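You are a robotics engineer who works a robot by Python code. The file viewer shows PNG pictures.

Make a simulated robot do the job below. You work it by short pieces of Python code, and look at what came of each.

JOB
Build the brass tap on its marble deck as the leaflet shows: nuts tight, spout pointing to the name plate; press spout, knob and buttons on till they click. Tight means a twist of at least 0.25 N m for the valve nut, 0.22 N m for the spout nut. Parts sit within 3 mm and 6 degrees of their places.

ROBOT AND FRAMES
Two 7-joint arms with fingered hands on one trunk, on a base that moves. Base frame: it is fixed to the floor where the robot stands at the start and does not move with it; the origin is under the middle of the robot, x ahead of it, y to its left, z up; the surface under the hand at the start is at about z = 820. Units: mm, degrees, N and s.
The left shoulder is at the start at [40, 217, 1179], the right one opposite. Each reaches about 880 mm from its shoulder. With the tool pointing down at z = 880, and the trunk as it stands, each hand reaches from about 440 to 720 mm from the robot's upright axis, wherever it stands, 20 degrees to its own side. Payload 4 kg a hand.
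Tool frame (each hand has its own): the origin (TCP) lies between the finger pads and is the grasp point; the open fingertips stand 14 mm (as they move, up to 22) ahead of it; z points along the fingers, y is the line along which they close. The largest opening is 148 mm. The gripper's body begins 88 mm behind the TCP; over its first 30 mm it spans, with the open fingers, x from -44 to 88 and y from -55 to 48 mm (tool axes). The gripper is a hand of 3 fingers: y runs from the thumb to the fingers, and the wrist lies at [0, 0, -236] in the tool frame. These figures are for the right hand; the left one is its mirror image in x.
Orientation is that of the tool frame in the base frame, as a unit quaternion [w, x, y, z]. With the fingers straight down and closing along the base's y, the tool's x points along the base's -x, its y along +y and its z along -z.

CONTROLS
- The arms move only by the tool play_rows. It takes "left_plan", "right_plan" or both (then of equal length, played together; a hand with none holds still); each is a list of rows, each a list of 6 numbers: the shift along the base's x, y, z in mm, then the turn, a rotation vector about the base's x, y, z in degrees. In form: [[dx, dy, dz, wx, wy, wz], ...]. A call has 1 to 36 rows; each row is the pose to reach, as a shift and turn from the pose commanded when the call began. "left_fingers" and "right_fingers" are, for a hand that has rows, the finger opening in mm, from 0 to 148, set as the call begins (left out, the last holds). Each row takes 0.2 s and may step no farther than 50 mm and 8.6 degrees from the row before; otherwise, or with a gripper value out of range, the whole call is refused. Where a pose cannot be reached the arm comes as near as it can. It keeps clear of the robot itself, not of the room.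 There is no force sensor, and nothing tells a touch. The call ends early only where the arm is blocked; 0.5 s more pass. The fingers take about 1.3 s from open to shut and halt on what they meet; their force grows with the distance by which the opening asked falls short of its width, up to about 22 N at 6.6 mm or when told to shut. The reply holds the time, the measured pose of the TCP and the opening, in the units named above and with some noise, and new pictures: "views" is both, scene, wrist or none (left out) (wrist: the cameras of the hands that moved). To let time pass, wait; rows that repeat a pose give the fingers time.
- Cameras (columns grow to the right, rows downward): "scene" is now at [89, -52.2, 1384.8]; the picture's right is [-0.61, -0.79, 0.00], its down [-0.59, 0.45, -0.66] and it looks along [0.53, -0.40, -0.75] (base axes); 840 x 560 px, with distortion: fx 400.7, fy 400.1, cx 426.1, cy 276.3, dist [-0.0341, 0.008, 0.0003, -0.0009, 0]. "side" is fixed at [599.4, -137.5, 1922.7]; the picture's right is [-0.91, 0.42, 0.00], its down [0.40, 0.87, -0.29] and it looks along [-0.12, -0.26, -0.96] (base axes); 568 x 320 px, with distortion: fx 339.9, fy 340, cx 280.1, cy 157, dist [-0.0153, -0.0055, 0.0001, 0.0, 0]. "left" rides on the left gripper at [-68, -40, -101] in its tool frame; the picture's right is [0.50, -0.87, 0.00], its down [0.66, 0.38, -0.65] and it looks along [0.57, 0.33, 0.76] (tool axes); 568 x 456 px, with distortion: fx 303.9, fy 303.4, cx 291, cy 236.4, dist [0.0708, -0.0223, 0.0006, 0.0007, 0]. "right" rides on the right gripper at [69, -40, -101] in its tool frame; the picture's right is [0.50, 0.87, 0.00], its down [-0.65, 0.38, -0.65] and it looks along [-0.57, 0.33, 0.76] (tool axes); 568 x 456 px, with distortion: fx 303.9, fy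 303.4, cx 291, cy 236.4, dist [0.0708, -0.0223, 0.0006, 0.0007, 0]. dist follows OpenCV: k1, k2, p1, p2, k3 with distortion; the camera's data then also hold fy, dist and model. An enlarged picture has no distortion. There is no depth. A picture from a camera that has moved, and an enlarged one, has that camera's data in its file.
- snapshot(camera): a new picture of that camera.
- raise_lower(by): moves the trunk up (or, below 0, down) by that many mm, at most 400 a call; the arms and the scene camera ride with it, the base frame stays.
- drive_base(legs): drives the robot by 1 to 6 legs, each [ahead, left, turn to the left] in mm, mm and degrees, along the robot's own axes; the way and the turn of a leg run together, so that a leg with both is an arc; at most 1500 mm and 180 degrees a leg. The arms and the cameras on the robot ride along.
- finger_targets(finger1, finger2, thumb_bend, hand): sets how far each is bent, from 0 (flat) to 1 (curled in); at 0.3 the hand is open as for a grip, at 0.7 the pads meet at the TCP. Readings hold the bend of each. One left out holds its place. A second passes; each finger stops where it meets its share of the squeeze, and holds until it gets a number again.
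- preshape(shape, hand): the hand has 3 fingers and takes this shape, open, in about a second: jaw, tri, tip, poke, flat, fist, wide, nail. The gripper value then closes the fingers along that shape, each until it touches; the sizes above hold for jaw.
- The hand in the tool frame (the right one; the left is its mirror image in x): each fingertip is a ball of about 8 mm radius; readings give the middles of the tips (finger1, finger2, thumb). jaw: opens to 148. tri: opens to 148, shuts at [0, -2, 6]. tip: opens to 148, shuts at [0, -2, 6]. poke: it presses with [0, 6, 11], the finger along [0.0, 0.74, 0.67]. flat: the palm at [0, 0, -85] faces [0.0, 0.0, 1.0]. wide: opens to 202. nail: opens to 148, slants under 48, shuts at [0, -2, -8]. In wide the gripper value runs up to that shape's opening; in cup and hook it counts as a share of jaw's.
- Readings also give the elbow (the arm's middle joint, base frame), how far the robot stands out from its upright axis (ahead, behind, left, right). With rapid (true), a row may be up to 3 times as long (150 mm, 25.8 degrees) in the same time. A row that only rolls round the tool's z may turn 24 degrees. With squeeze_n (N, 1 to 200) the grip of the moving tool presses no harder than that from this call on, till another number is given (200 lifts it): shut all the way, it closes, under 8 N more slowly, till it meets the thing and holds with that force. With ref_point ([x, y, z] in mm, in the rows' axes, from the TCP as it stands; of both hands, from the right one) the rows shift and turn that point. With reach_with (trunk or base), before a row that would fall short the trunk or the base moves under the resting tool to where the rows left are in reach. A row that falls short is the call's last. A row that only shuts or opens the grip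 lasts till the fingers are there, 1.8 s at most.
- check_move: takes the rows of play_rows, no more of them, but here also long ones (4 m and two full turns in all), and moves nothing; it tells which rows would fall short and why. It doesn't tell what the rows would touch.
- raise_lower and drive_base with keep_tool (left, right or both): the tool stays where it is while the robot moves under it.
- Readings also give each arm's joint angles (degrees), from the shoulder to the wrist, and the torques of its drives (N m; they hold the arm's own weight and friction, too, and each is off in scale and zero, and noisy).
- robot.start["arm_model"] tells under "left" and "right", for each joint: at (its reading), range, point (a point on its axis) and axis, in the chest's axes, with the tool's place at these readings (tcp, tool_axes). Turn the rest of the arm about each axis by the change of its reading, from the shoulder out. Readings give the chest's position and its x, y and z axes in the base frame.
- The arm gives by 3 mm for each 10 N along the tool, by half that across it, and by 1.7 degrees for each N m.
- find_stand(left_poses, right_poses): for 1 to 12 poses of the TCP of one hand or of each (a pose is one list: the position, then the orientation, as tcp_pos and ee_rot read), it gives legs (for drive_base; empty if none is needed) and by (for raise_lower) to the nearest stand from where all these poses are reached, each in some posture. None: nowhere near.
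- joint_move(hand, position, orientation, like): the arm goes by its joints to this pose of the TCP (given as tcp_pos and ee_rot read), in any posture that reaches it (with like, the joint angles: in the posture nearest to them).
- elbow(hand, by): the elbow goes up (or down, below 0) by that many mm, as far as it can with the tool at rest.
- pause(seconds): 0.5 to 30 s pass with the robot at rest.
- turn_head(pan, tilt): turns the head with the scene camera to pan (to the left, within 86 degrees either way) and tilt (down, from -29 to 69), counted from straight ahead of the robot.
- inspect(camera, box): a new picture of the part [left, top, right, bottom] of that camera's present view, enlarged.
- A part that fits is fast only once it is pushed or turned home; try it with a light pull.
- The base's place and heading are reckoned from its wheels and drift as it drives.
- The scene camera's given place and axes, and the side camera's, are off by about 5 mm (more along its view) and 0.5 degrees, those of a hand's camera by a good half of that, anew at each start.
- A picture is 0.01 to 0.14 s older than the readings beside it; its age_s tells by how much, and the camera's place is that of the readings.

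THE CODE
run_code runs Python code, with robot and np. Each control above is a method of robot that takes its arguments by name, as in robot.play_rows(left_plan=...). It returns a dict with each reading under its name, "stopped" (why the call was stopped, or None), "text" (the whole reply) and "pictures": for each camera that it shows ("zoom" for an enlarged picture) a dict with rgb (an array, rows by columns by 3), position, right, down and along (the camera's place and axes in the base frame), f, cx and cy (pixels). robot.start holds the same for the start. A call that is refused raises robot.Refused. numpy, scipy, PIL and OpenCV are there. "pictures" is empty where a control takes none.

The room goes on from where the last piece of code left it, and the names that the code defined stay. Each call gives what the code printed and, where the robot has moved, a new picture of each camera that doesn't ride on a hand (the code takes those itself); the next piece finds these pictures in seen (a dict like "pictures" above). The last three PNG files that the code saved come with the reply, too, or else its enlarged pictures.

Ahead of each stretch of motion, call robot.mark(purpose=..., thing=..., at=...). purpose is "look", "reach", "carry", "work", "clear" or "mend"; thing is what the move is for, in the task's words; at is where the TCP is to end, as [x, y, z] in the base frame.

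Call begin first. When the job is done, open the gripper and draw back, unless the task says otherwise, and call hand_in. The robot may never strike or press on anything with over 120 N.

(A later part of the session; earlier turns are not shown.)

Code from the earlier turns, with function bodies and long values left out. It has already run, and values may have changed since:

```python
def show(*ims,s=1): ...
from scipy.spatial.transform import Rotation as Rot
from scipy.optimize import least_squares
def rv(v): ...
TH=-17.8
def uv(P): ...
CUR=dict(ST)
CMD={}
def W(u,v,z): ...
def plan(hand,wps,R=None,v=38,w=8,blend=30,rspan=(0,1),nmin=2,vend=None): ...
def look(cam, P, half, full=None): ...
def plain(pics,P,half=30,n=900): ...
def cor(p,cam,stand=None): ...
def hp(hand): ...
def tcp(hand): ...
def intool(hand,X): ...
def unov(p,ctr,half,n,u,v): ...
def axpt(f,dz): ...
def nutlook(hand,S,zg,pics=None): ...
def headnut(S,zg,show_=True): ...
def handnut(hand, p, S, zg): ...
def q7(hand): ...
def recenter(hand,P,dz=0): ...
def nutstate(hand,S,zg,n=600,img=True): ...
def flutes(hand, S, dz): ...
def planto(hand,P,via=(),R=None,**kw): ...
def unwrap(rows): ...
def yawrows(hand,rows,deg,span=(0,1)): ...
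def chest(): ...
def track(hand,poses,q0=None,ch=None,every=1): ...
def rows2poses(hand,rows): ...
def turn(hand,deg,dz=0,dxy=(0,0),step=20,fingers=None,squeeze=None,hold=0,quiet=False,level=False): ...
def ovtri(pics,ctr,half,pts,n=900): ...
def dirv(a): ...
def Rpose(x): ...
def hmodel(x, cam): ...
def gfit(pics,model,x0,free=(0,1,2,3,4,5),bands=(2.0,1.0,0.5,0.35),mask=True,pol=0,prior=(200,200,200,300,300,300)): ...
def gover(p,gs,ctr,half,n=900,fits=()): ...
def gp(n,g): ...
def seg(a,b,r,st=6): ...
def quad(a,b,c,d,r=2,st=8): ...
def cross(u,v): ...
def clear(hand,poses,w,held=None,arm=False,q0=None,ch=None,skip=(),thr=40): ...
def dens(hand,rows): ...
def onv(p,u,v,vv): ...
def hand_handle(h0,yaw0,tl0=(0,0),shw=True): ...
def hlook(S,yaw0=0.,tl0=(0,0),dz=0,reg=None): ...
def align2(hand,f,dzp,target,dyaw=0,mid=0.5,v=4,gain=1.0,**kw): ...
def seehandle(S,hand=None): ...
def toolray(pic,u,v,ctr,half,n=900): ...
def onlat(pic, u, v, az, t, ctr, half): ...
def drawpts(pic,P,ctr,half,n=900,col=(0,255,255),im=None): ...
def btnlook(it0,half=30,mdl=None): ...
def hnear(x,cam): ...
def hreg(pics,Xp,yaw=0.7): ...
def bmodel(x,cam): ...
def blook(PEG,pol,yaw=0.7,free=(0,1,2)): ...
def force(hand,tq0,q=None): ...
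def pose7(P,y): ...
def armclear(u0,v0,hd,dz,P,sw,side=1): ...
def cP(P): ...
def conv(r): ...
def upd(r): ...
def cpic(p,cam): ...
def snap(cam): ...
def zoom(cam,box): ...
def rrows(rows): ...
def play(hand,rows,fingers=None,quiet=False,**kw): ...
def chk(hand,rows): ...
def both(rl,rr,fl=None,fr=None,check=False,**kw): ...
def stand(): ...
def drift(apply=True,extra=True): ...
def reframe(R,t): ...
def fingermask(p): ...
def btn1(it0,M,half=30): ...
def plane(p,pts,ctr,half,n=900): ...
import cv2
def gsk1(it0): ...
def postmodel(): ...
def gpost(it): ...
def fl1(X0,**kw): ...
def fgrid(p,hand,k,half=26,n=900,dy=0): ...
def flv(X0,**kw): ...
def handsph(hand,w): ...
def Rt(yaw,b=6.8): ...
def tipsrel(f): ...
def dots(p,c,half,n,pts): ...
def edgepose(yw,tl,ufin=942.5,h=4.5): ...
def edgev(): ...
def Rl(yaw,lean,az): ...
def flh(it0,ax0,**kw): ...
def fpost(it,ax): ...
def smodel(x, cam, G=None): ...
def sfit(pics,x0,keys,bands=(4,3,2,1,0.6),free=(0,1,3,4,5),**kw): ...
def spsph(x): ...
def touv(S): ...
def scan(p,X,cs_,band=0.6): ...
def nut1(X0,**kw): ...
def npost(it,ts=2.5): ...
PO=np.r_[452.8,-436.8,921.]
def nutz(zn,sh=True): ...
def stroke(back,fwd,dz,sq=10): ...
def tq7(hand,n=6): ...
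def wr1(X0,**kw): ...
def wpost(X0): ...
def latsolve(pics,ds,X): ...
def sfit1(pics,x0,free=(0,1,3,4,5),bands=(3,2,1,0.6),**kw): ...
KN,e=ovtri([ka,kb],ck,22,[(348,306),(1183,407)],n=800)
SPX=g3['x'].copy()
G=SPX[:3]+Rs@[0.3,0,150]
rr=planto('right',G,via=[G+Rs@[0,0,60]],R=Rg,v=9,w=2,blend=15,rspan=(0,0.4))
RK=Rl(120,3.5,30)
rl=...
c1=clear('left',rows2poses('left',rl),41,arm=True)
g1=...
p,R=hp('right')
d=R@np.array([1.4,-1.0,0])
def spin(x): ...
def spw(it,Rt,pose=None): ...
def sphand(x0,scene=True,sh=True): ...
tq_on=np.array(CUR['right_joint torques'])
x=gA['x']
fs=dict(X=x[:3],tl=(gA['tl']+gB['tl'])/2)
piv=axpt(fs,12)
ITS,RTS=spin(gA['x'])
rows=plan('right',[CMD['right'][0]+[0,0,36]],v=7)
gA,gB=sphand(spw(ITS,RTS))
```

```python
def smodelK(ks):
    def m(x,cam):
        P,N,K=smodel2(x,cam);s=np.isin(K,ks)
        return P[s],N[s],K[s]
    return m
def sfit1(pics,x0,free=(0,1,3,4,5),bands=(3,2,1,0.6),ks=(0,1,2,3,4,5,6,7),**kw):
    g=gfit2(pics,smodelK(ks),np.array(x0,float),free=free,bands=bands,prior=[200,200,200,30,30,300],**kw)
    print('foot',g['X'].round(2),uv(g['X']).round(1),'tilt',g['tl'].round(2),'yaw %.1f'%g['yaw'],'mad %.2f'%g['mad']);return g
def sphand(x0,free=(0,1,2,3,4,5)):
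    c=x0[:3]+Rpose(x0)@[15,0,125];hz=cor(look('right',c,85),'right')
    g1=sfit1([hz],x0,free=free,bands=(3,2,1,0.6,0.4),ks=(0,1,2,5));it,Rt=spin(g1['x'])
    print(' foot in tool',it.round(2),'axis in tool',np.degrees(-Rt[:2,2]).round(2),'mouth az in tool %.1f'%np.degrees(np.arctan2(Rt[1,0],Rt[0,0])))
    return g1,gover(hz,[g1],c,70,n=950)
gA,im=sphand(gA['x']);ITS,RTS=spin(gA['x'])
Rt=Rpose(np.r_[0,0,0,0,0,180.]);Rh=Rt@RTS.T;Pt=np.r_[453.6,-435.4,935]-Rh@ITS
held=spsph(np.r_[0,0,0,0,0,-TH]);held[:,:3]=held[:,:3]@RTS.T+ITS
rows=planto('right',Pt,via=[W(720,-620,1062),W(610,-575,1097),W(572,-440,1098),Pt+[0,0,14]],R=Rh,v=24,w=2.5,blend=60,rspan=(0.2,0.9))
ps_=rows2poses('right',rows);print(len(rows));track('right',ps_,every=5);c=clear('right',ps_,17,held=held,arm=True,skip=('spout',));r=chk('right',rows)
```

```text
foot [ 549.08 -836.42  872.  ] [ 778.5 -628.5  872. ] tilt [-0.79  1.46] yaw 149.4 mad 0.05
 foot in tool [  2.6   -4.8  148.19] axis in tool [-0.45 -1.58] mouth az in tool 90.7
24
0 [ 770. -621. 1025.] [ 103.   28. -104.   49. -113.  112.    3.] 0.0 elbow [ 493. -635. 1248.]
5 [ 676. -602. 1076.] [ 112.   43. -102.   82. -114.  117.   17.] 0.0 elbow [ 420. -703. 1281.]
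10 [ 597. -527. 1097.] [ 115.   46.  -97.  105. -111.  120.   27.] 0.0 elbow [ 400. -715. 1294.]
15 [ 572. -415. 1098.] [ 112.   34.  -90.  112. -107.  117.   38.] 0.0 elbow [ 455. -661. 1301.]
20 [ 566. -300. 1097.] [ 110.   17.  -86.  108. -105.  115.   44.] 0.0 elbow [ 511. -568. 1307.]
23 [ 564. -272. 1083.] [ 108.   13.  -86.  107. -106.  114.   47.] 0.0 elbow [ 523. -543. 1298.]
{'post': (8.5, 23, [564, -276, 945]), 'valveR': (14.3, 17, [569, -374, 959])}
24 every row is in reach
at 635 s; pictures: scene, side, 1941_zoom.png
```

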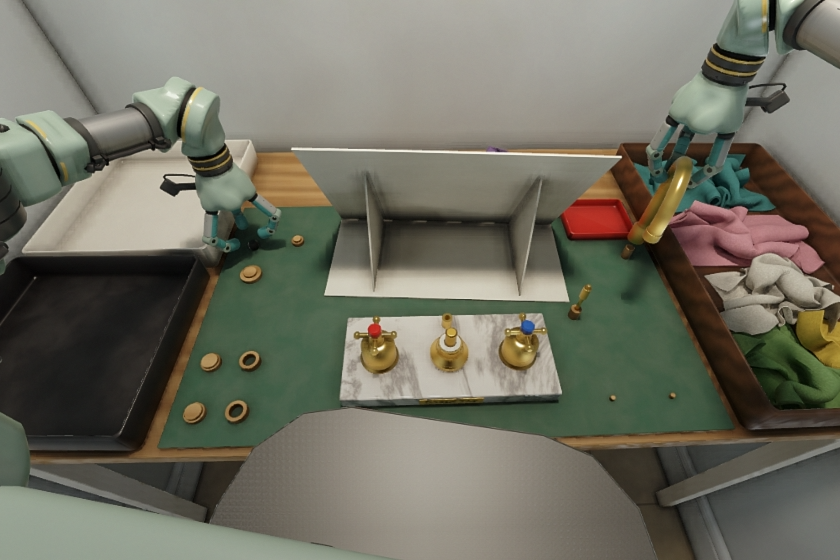

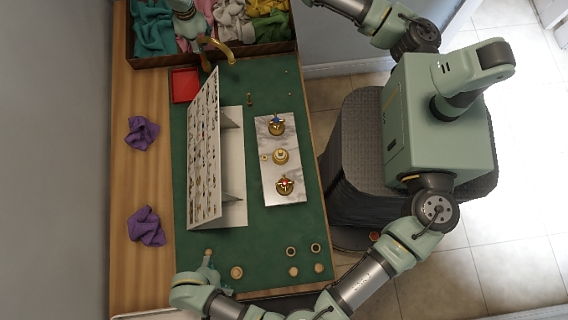

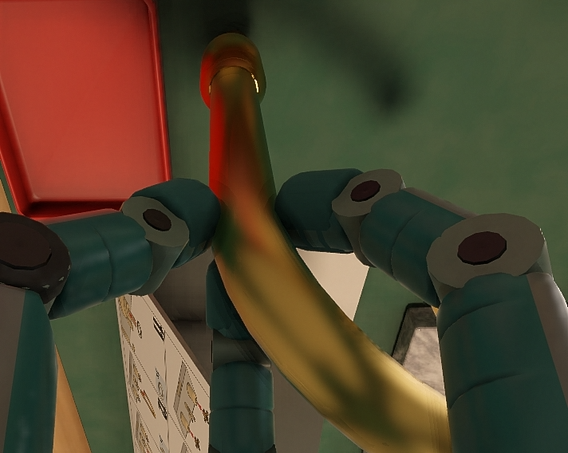

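```python
play('right',rows)
gA,im=sphand(spw(ITS,RTS));x=gA['x']
c2=x[:3]+Rpose(x)@[45,0,80];S=cor(look('scene',c2,150),'scene');g2=sfit1([S],x,free=(0,1,3,4,5))
S3=cor(look('side',c2,150),'side');g3=sfit1([S3],x,free=(0,1,3,4,5),mask=False)
show(np.hstack([cv2.resize(im,(640,640)),gover(S,[g2],c2,110,n=640),gover(S3,[g3],c2,110,n=640)]))
cp=np.r_[453.6,-435.4,920];P3=[cor(look(cm,cp,48),cm) for cm in('right','scene','side')]
plain(P3,cp,half=42,n=640)
```

```text
t=641.4 right p=[ 453.53 -433.13 1084.13] lag=[-0.89 -1.97  1.74] yaw'=90.6 tilt=[-1.91 -0.08] w=11.9 q=[ 109.   13.  -86.  108. -106.  113.   48.] elbow_uv=[ 518. -548. 1302.]
   tips=[[6.7, 4.9, 0.6], [0.0, 0.2, 0.5], [-0.5, -8.1, 1.8]] tq=[25.34, 1.84, 5.75, -2.62, 0.01, 0.03, -0.09]
<string>:8: RuntimeWarning: invalid value encountered in sqrt
foot [ 454.16 -440.83  946.33] [ 567.2 -280.9  946.3] tilt [ 0.48 -1.44] yaw 178.8 mad 0.06
 foot in tool [  5.63  -7.21 137.71] axis in tool [-1.87 -0.91] mouth az in tool 91.7
foot [ 455.79 -441.88  946.33] [ 569.1 -281.4  946.3] tilt [-0.09 -1.73] yaw 178.6 mad 0.19
foot [ 456.41 -436.06  946.33] [ 567.9 -275.7  946.3] tilt [ 0.25 -2.87] yaw 181.3 mad 0.14
at 641 s; pictures: scene, side, p0311.png, p0312.png
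```

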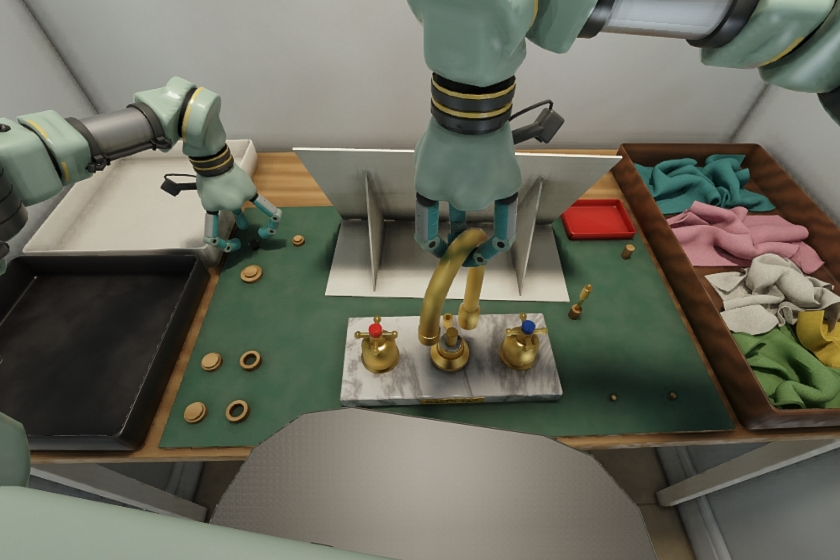

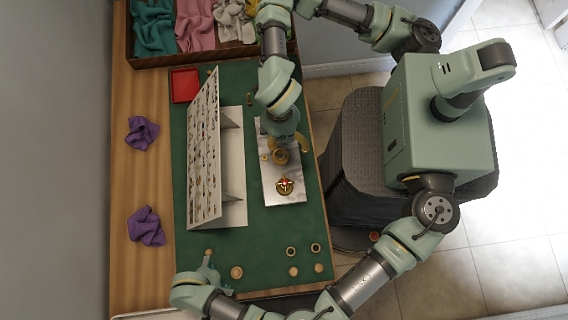

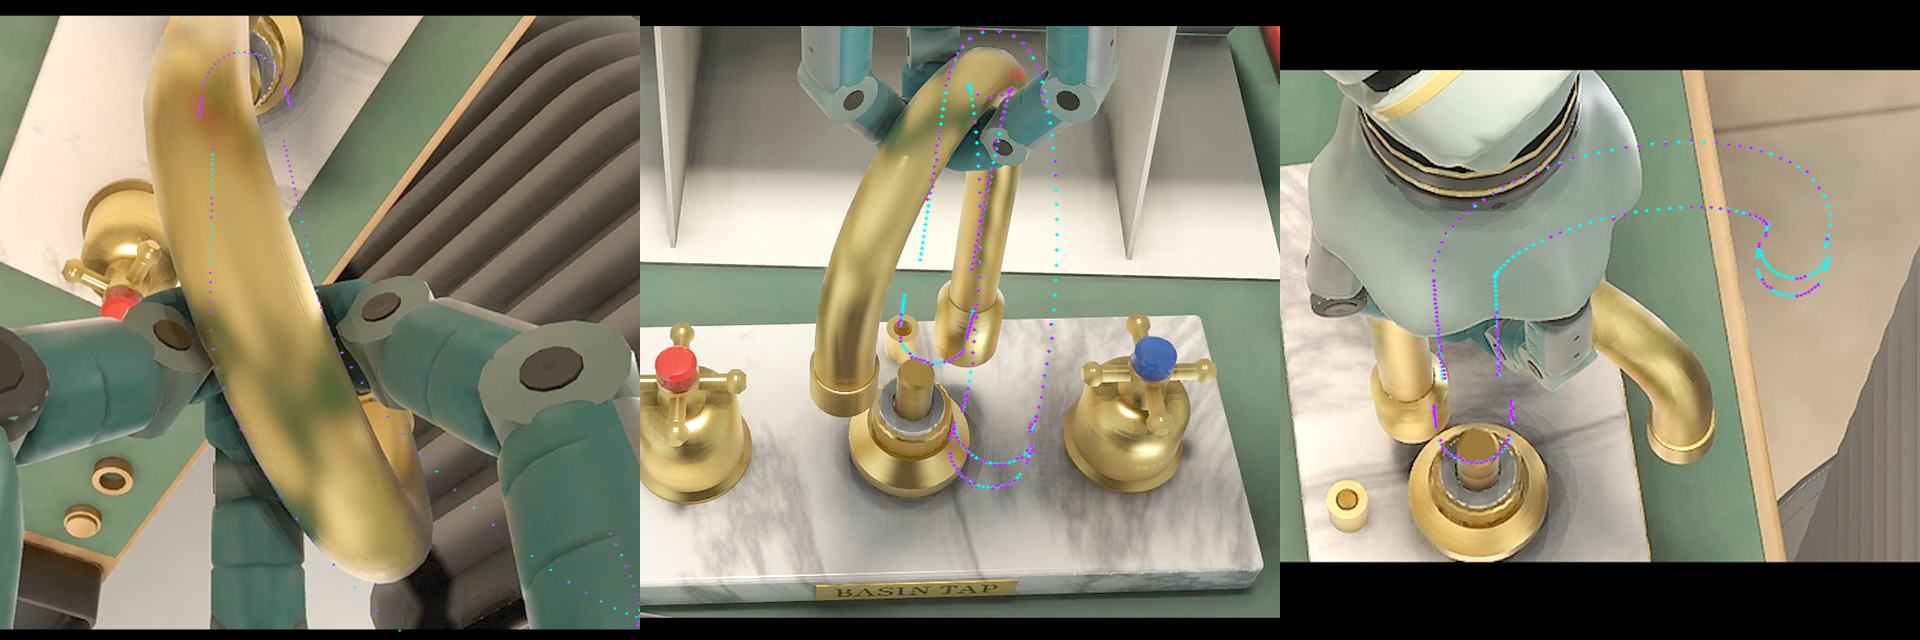

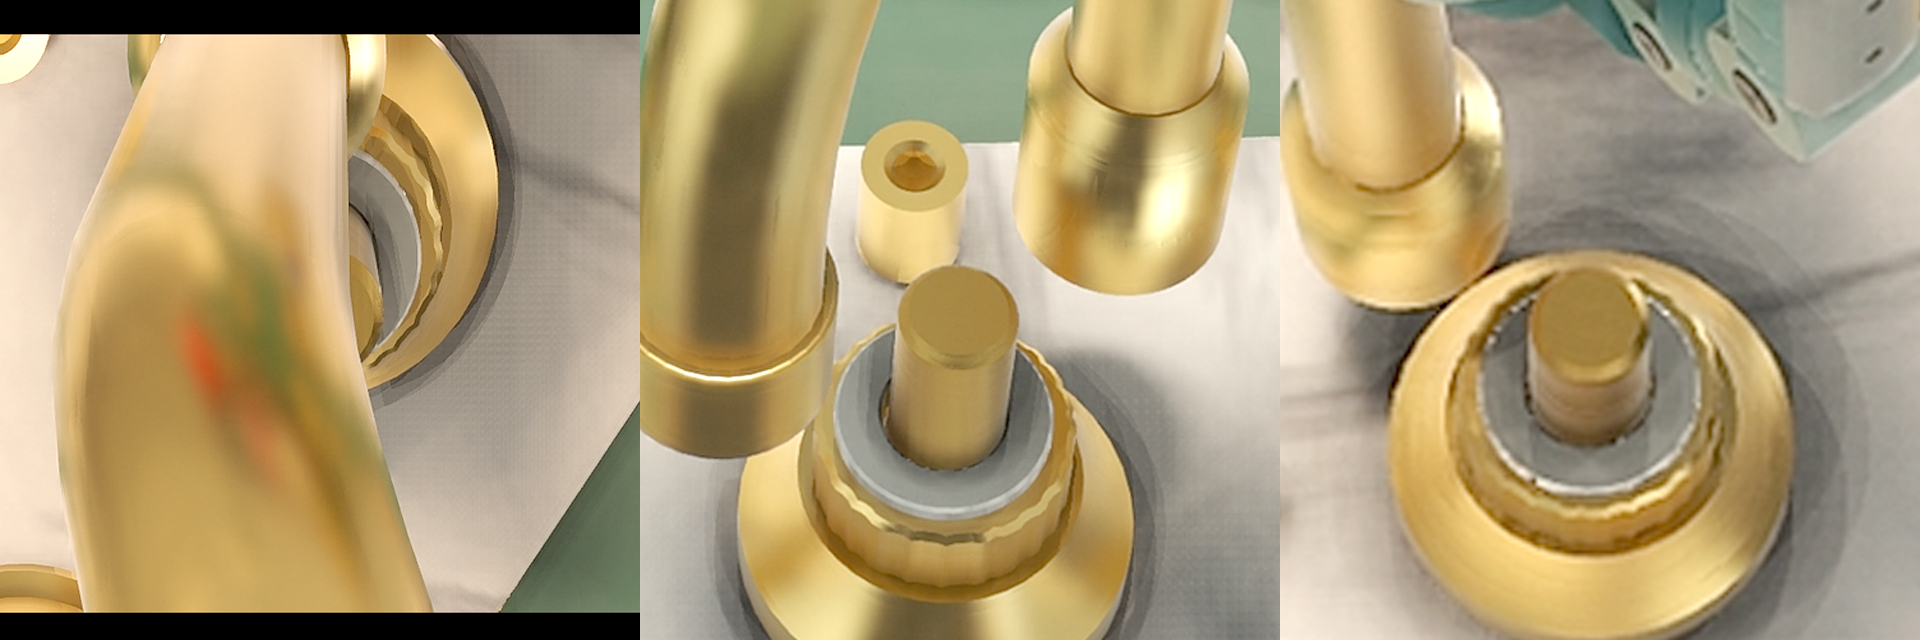

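```python
c2=W(530,-280,1010)
S=cor(look('scene',c2,170),'scene');S3=cor(look('side',c2,170),'side');H=cor(snap('right'),'right')
plain([S,S3],c2,half=130,n=950);show(H['rgb'],s=2)
print(CUR['right_fingertips'],CUR['right_bend'])
```

```text
[[6.7, 4.9, 0.6], [0.0, 0.2, 0.5], [-0.5, -8.1, 1.8]] [0.72, 0.75, 0.67]
at 641 s; pictures: p0313.png, p0314.png
```

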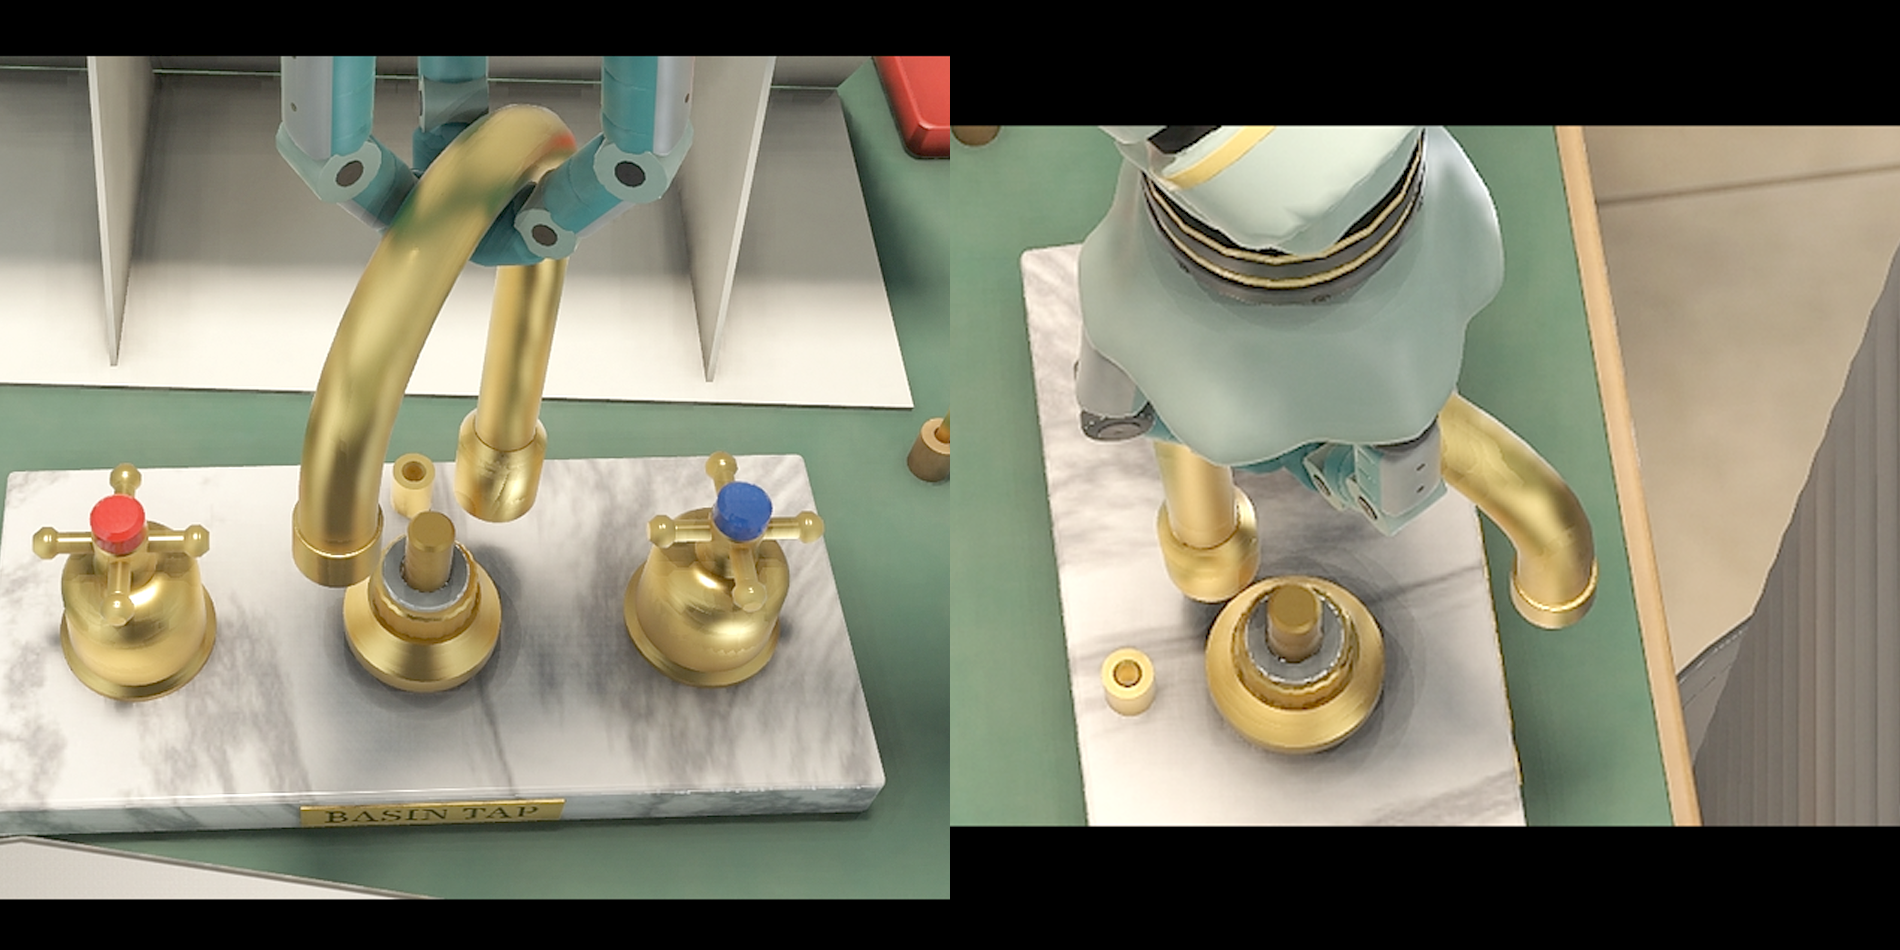

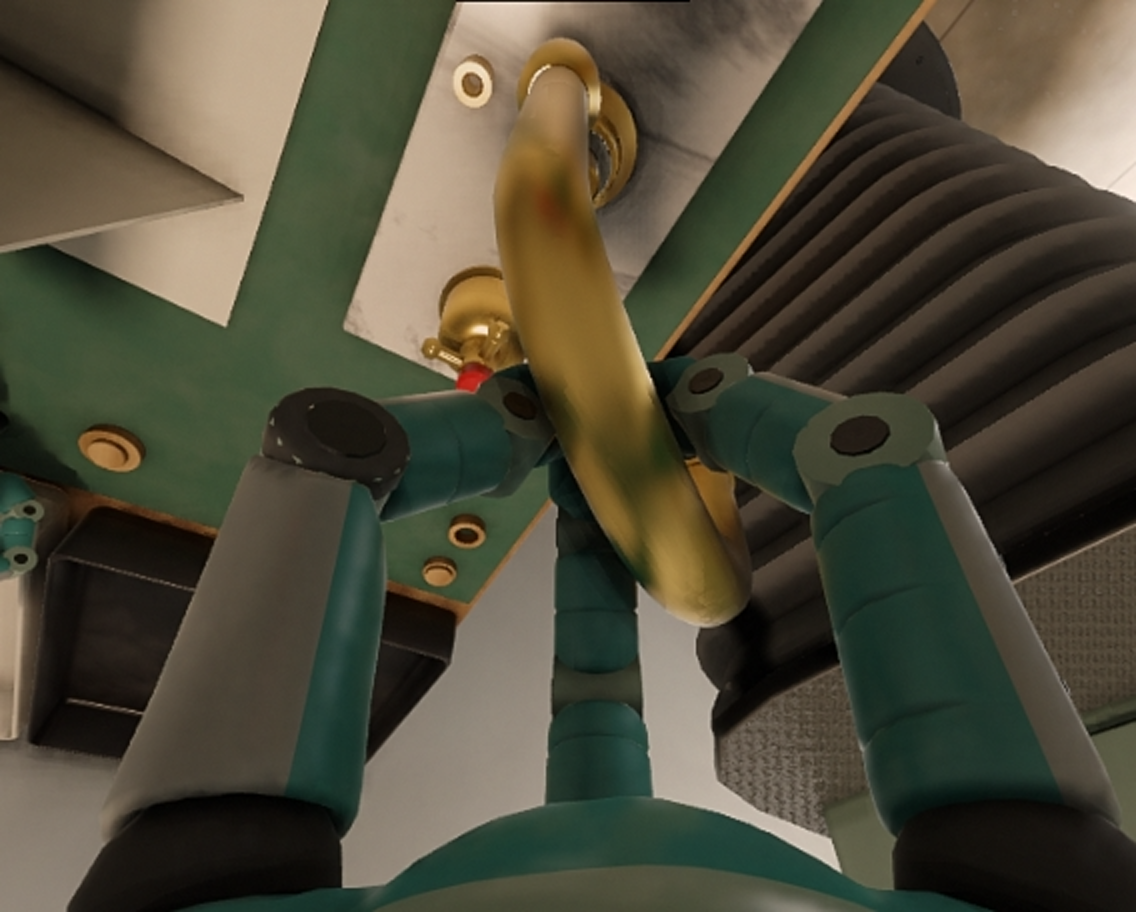

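```python
Mm,e=ovtri([S,S3],c2,130,[(339,525),(1555,578)],n=950);print('mouth ring top',uv(Mm),e)
Nk,e=ovtri([S,S3],c2,130,[(506,428),(1201,520)],n=950);print('neck',uv(Nk),e)
Ft,e=ovtri([S,S3],c2,130,[(497,490),(1211,563)],n=950);print('foot',uv(Ft),e)
def res(x):
    R=Rpose(x);return np.r_[x[:3]+R@[110,0,121]-Mm,x[:3]+R@[0,0,39]-Nk,0.5*(x[:3]-Ft)]
s=least_squares(res,np.r_[Ft,0,0,160]);print(s.x,s.fun.round(1))
gs=sfit1([S,S3],s.x,free=(0,1,2,3,4,5),bands=(4,3,2,1,0.6))
Hz=cor(look('right',gs['X']+Rpose(gs['x'])@[25,0,130],110),'right')
gh=sfit1([Hz],gs['x'],free=(0,1,2,3,4,5),ks=(0,1,2,5),bands=(3,2,1,0.6))
show(np.hstack([gover(S,[gs],c2,130,n=950),gover(S3,[gs],c2,130,n=950)]));show(gover(Hz,[gh],gs['X']+Rpose(gs['x'])@[25,0,130],100,n=900))
for g_ in (gs,gh):
    it,Rt=spin(g_['x']);print(it.round(1),Rt.round(3))
```

```text
mouth ring top [ 502.03 -240.52 1030.89] [1.1363521858327623, 1.136352185832615]
neck [ 591.27 -300.04  941.3 ] [1.0007596785546193, 1.0007596785545227]
foot [ 589.44 -299.44  905.3 ] [1.7787509422295684, 1.7787509422295131]
[ 469.14 -464.66  903.6     2.47   -1.78  146.94] [ 0.6 -0.7 -0.8 -0.4  0.6  1.2 -0.3  0.3 -0.8]
foot [ 468.82 -465.3   909.35] [ 588.6 -299.7  909.4] tilt [ 2.29 -1.41] yaw 146.8 mad 0.10
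foot [ 467.38 -466.25  910.4 ] [ 587.5 -301.1  910.4] tilt [ 2.19 -1.07] yaw 146.7 mad 0.13
[ 24.3 -29.6 174.2] [[-0.56  0.83  0.02]
 [ 0.83  0.56 -0.01]
 [-0.02  0.01 -1.  ]]
[ 25.6 -28.5 173.2] [[-0.56  0.83  0.02]
 [ 0.83  0.56 -0.01]
 [-0.02  0.01 -1.  ]]
at 641 s; pictures: p0315.png, p0316.png
```

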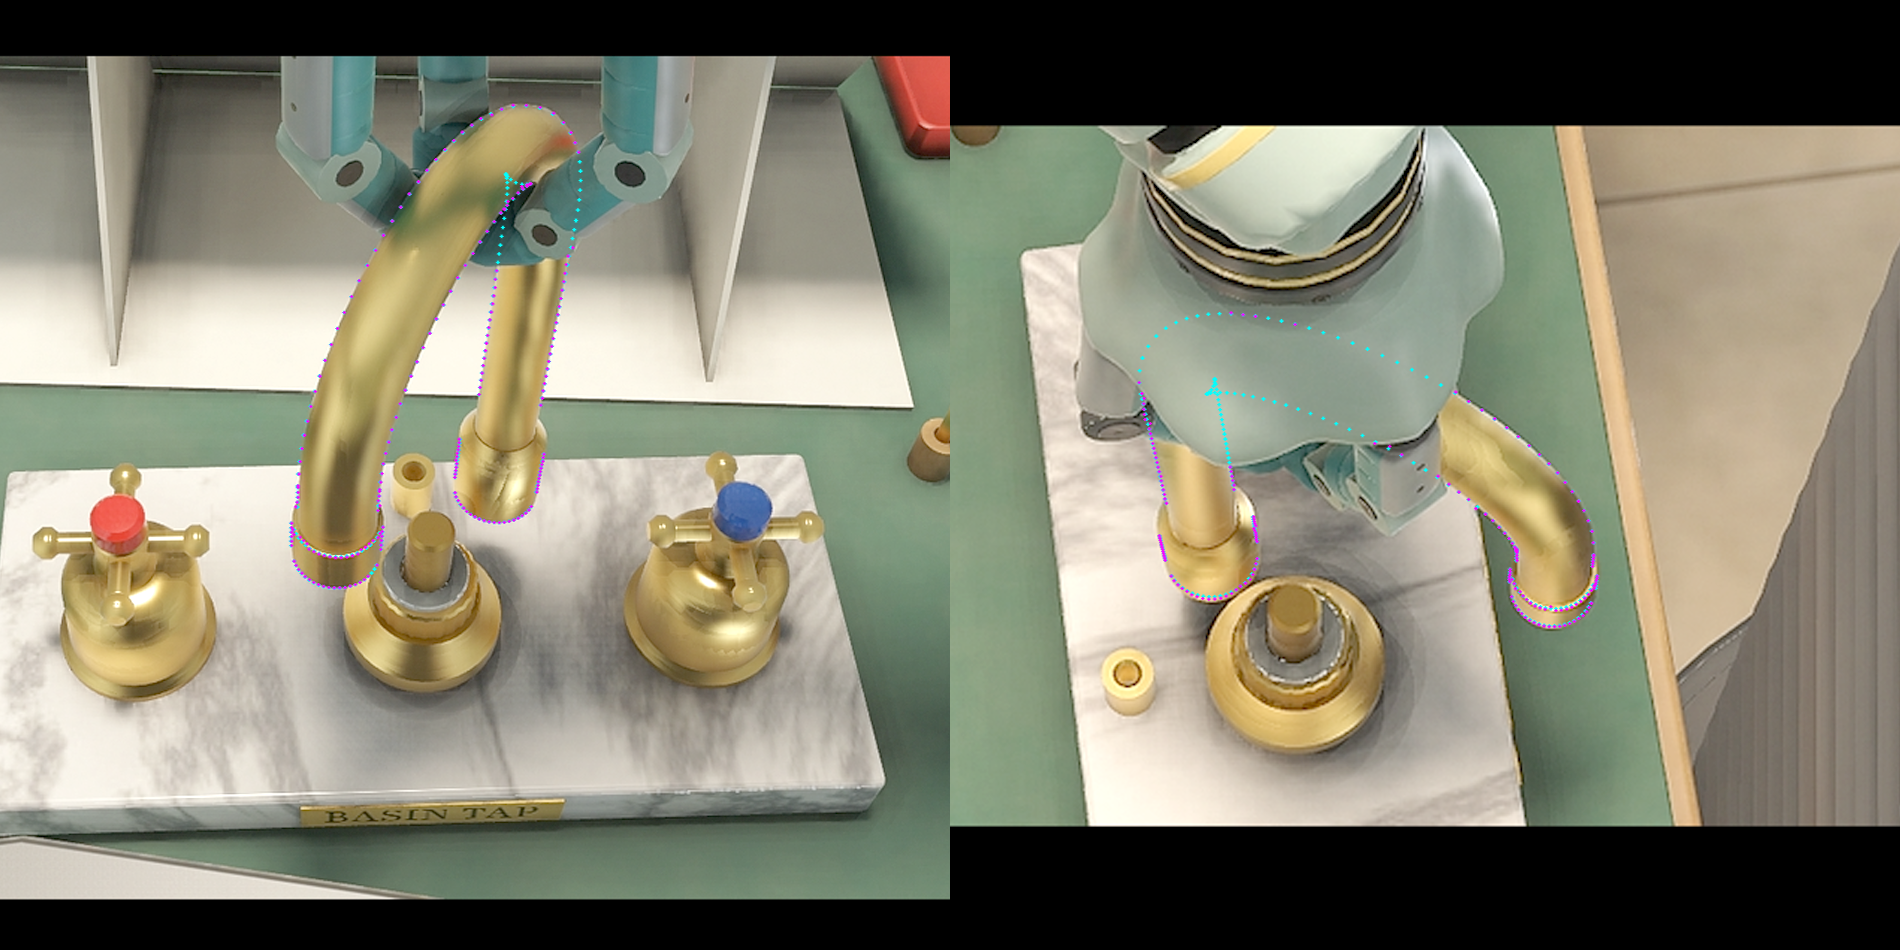

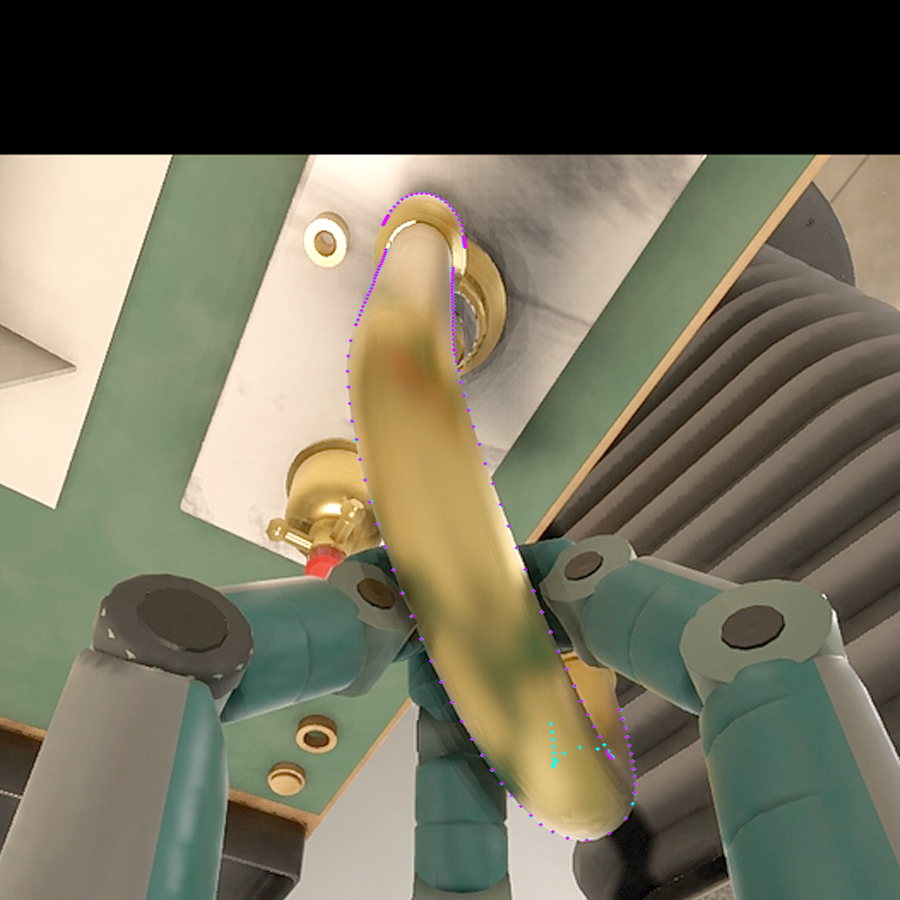

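```python
x=(gs['x']+gh['x'])/2;ITS,RTS=spin(x)
PR=np.array([453.3,-436.0,921.5])
Rt=Rpose(np.r_[0,0,0,0,0,180.]);Rh=Rt@RTS.T
p0,R0=hp('right');foot0=p0+R0@ITS
n=16;vel=np.minimum(1,np.minimum((np.arange(n)+1)/3,(n-np.arange(n))/4));t=np.cumsum(vel)/vel.sum()
sm=lambda u:np.clip(u,0,1)**2*(3-2*np.clip(u,0,1))
rvv=Rot.from_matrix(Rh@R0.T).as_rotvec();rows=[]
for k in range(n):
    u_=(k+1)/n;a=sm((u_-0.28)/0.72);zf=foot0[2]+(932-foot0[2])*sm(u_/0.42)
    Rk=rv(rvv*a)@R0;fk_=np.r_[foot0[:2]+(PR[:2]-foot0[:2])*a,zf]
    rows.append(np.r_[fk_-Rk@ITS-p0,np.degrees(rvv*a)])
rows=np.array(rows);print(rows.round(1)[::3])
held=spsph(np.r_[0,0,0,0,0,-TH]);held[:,:3]=held[:,:3]@RTS.T+ITS
c=clear('right',rows2poses('right',rows),12,held=held,arm=True,skip=('spout',))
robot.mark(purpose='mend',thing='spout',at=[float(v) for v in p0+rows[-1,:3]])
play('right',rows)
def spall(x,sh=True,side=True):
    c2=x[:3]+Rpose(x)@[45,0,85];S=cor(look('scene',c2,150),'scene');S3=cor(look('side',c2,160),'side')
    gs=sfit1([S,S3],x,free=(0,1,2,3,4,5),bands=(4,3,2,1,0.6))
    ch=x[:3]+Rpose(x)@[25,0,130];Hz=cor(look('right',ch,110),'right');gh=sfit1([Hz],gs['x'],free=(0,1,2,3,4,5),ks=(0,1,2,5),bands=(3,2,1,0.6))
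    it,Rt=spin(gh['x']);print(' in tool',it.round(1),np.degrees(-Rt[:2,2]).round(2),round(np.degrees(np.arctan2(Rt[1,0],Rt[0,0])),1))
    if sh: show(np.hstack([gover(S,[gs],c2,115,n=650),gover(S3,[gs],c2,115,n=650),gover(Hz,[gh],ch,90,n=650)]))
    return gs,gh
gs,gh=spall(spw(ITS,RTS))
cp=np.r_[453.6,-435.4,922];P3=[cor(look(cm,cp,48),cm) for cm in('right','scene','side')]
plain(P3,cp,half=42,n=640)
```

```text
[[  0.    0.    1.3  -0.   -0.    0. ]
 [  0.    0.   14.2  -0.   -0.    0. ]
 [ -5.    2.7  22.   -0.1  -0.3   4.1]
 [-18.8   9.1  21.6  -0.3  -1.2  15.6]
 [-32.3  14.1  21.   -0.5  -2.1  27.6]
 [-38.   15.9  20.7  -0.6  -2.5  33.2]]
{'post': (6.9, 14, [566, -277, 943]), 'valveR': (38.1, 0, [589, -300, 922]), 'flange': (37.9, 0, [589, -300, 922])}
t=644.9 right p=[ 414.59 -415.53 1104.72] lag=[-0.84 -1.13  0.37] yaw'=124.0 tilt=[ 0.96 -1.04] w=11.9 q=[ 112.   13.  -82.  116. -103.  112.   24.] elbow_uv=[ 511. -549. 1322.]
   tips=[[5.5, 4.0, 0.2], [0.0, 0.2, 0.5], [0.0, -7.9, 2.3]] tq=[22.33, 2.02, 5.51, -3.01, 0.01, 0.04, -0.09]
foot [ 453.3  -434.76  930.38] [ 564.5 -275.4  930.4] tilt [ 0.36 -0.46] yaw 179.8 mad 0.15
foot [ 451.91 -433.97  932.1 ] [ 562.9 -275.   932.1] tilt [-0.1 -0.2] yaw 180.0 mad 0.08
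 in tool [ 24.3 -28.8 173.5] [-1.44  0.49] 124.0
at 645 s; pictures: scene, side, p0317.png, p0318.png
```

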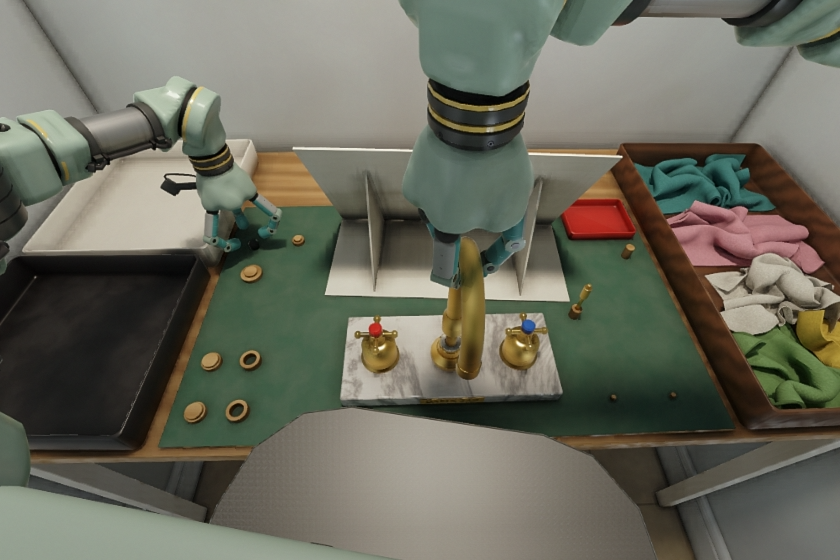

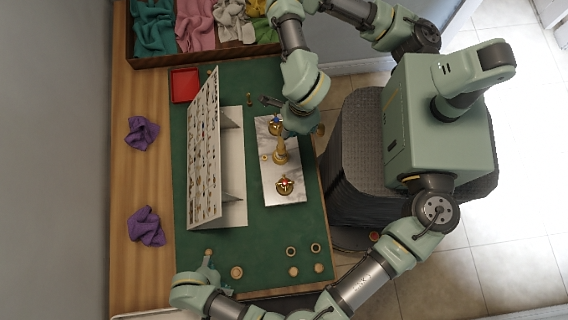

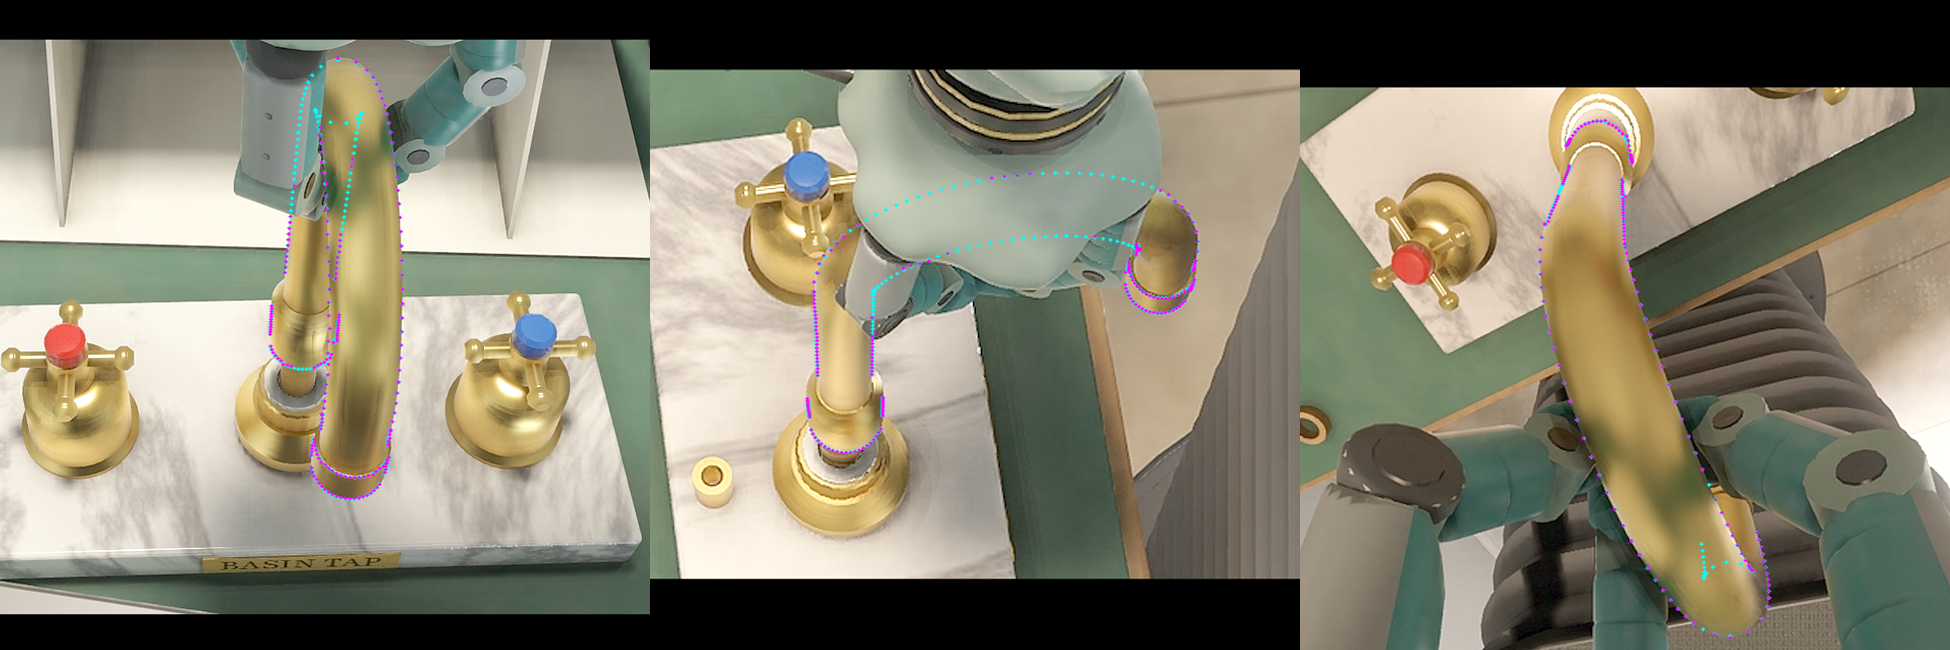

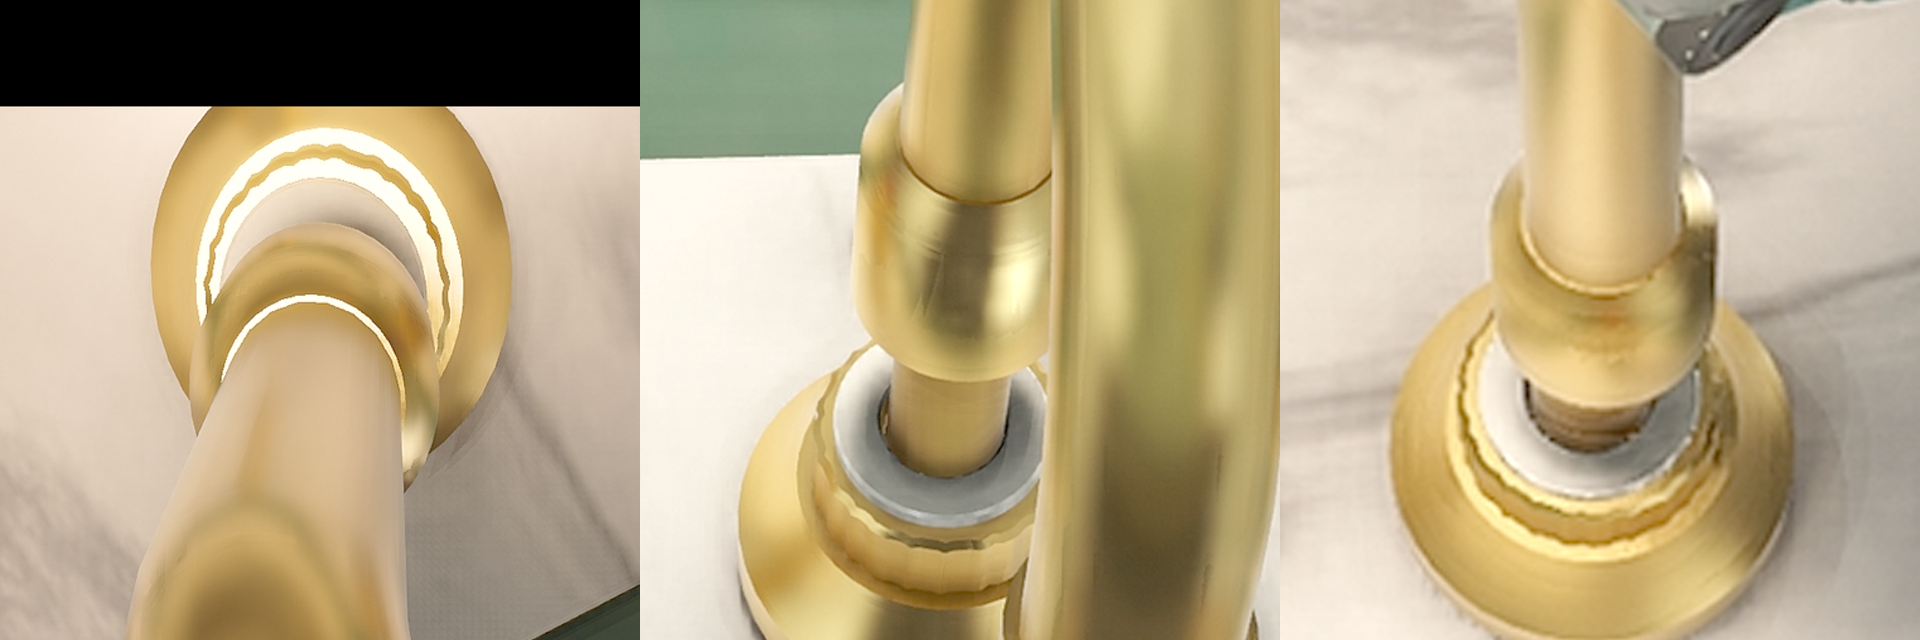

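```python
def cylmodel(segs,circs=()):
    def m(x,cam):
        R=Rpose(x);c=R.T@(cam-x[:3]);P=[];N=[];K=[];az=np.arctan2(c[1],c[0]);Ld=np.linalg.norm(c[:2])
        for k,(r,z0,z1,*sd) in enumerate(segs):
            for s in (sd[0] if sd else (1,-1)):
                a=az+s*np.arccos(min(1,r/Ld));n=np.array([np.cos(a),np.sin(a),0])
                for z in np.linspace(z0,z1,12): P.append(r*n+[0,0,z]);N.append(n);K.append(k)
        for k,(r,z,a0,a1) in enumerate(circs):
            for a in az+np.radians(np.arange(a0,a1+1,5.)):
                n=np.array([np.cos(a),np.sin(a),0]);P.append(r*n+[0,0,z]);N.append(n);K.append(10+k)
        return np.array(P)@R.T+x[:3],np.array(N)@R.T,np.array(K)
    return m
def cfit(p,model,X,tl=(0,0),free=(0,1),bands=(2,1,0.6,0.4),**kw):
    return gfit([p] if isinstance(p,dict) else p,model,np.r_[X,tl,0],free=free,bands=bands,**kw)
def sock(zf,X0,show_=True):
    cp=np.r_[PR[:2],(zf+905)/2];P3=[cor(look(cm,cp,48),cm) for cm in('right','scene','side')];A=[];b=[];ims=[]
    for i,p in enumerate(P3):
        ms=cylmodel([(14.05,3,26,(1,-1) if i!=1 else (-1,))] if i else [],[(14.05,0,-70,70 if i!=1 else 45)])
        mp=cylmodel([(8,-25,-25+max(4,min(14,zf-915)))] if i==1 else [],[(16.85,-30.2,-70,70 if i!=1 else 40),(20.05,-43.6,-75,75 if i!=1 else 35)]+([(15,-30.2,-60,40)] if 0 else []))
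        a=cfit(p,ms,np.r_[X0[:2],zf]);g=cfit(p,mp,PR,bands=(1.5,0.8,0.5,0.4));d=g['X']-a['X']
        e=(p['position']-PR)[:2];e/=np.linalg.norm(e);n=np.array([-e[1],e[0]]);A.append(n);b.append(n@d[:2]);print(i,'d',d[:2].round(2),'lat %.2f along %.2f'%(n@d[:2],e@d[:2]),n.round(2),'mad %.2f %.2f'%(a['mad'],g['mad']))
        ims.append(gover(p,[a,g],cp,36,n=650))
    x=np.linalg.lstsq(np.array(A),np.array(b),rcond=None)[0];print('offset',x.round(2),'res',(np.array(A)@x-b).round(2))
    if show_: show(np.hstack(ims))
    return x
xo=sock(931,gs['X'])
```

```text
0 d [-1.57  1.07] lat -0.77 along -1.74 [0.85 0.53] mad 0.10 0.14
1 d [ 0.91 -0.56] lat 0.08 along -1.07 [-0.46 -0.89] mad 0.04 0.05
2 d [ 0.44 -3.64] lat -1.98 along -3.09 [-0.9   0.43] mad 0.03 0.12
offset [ 1.01 -1.44] res [0.86 0.73 0.44]
at 645 s; pictures: p0319.png
```

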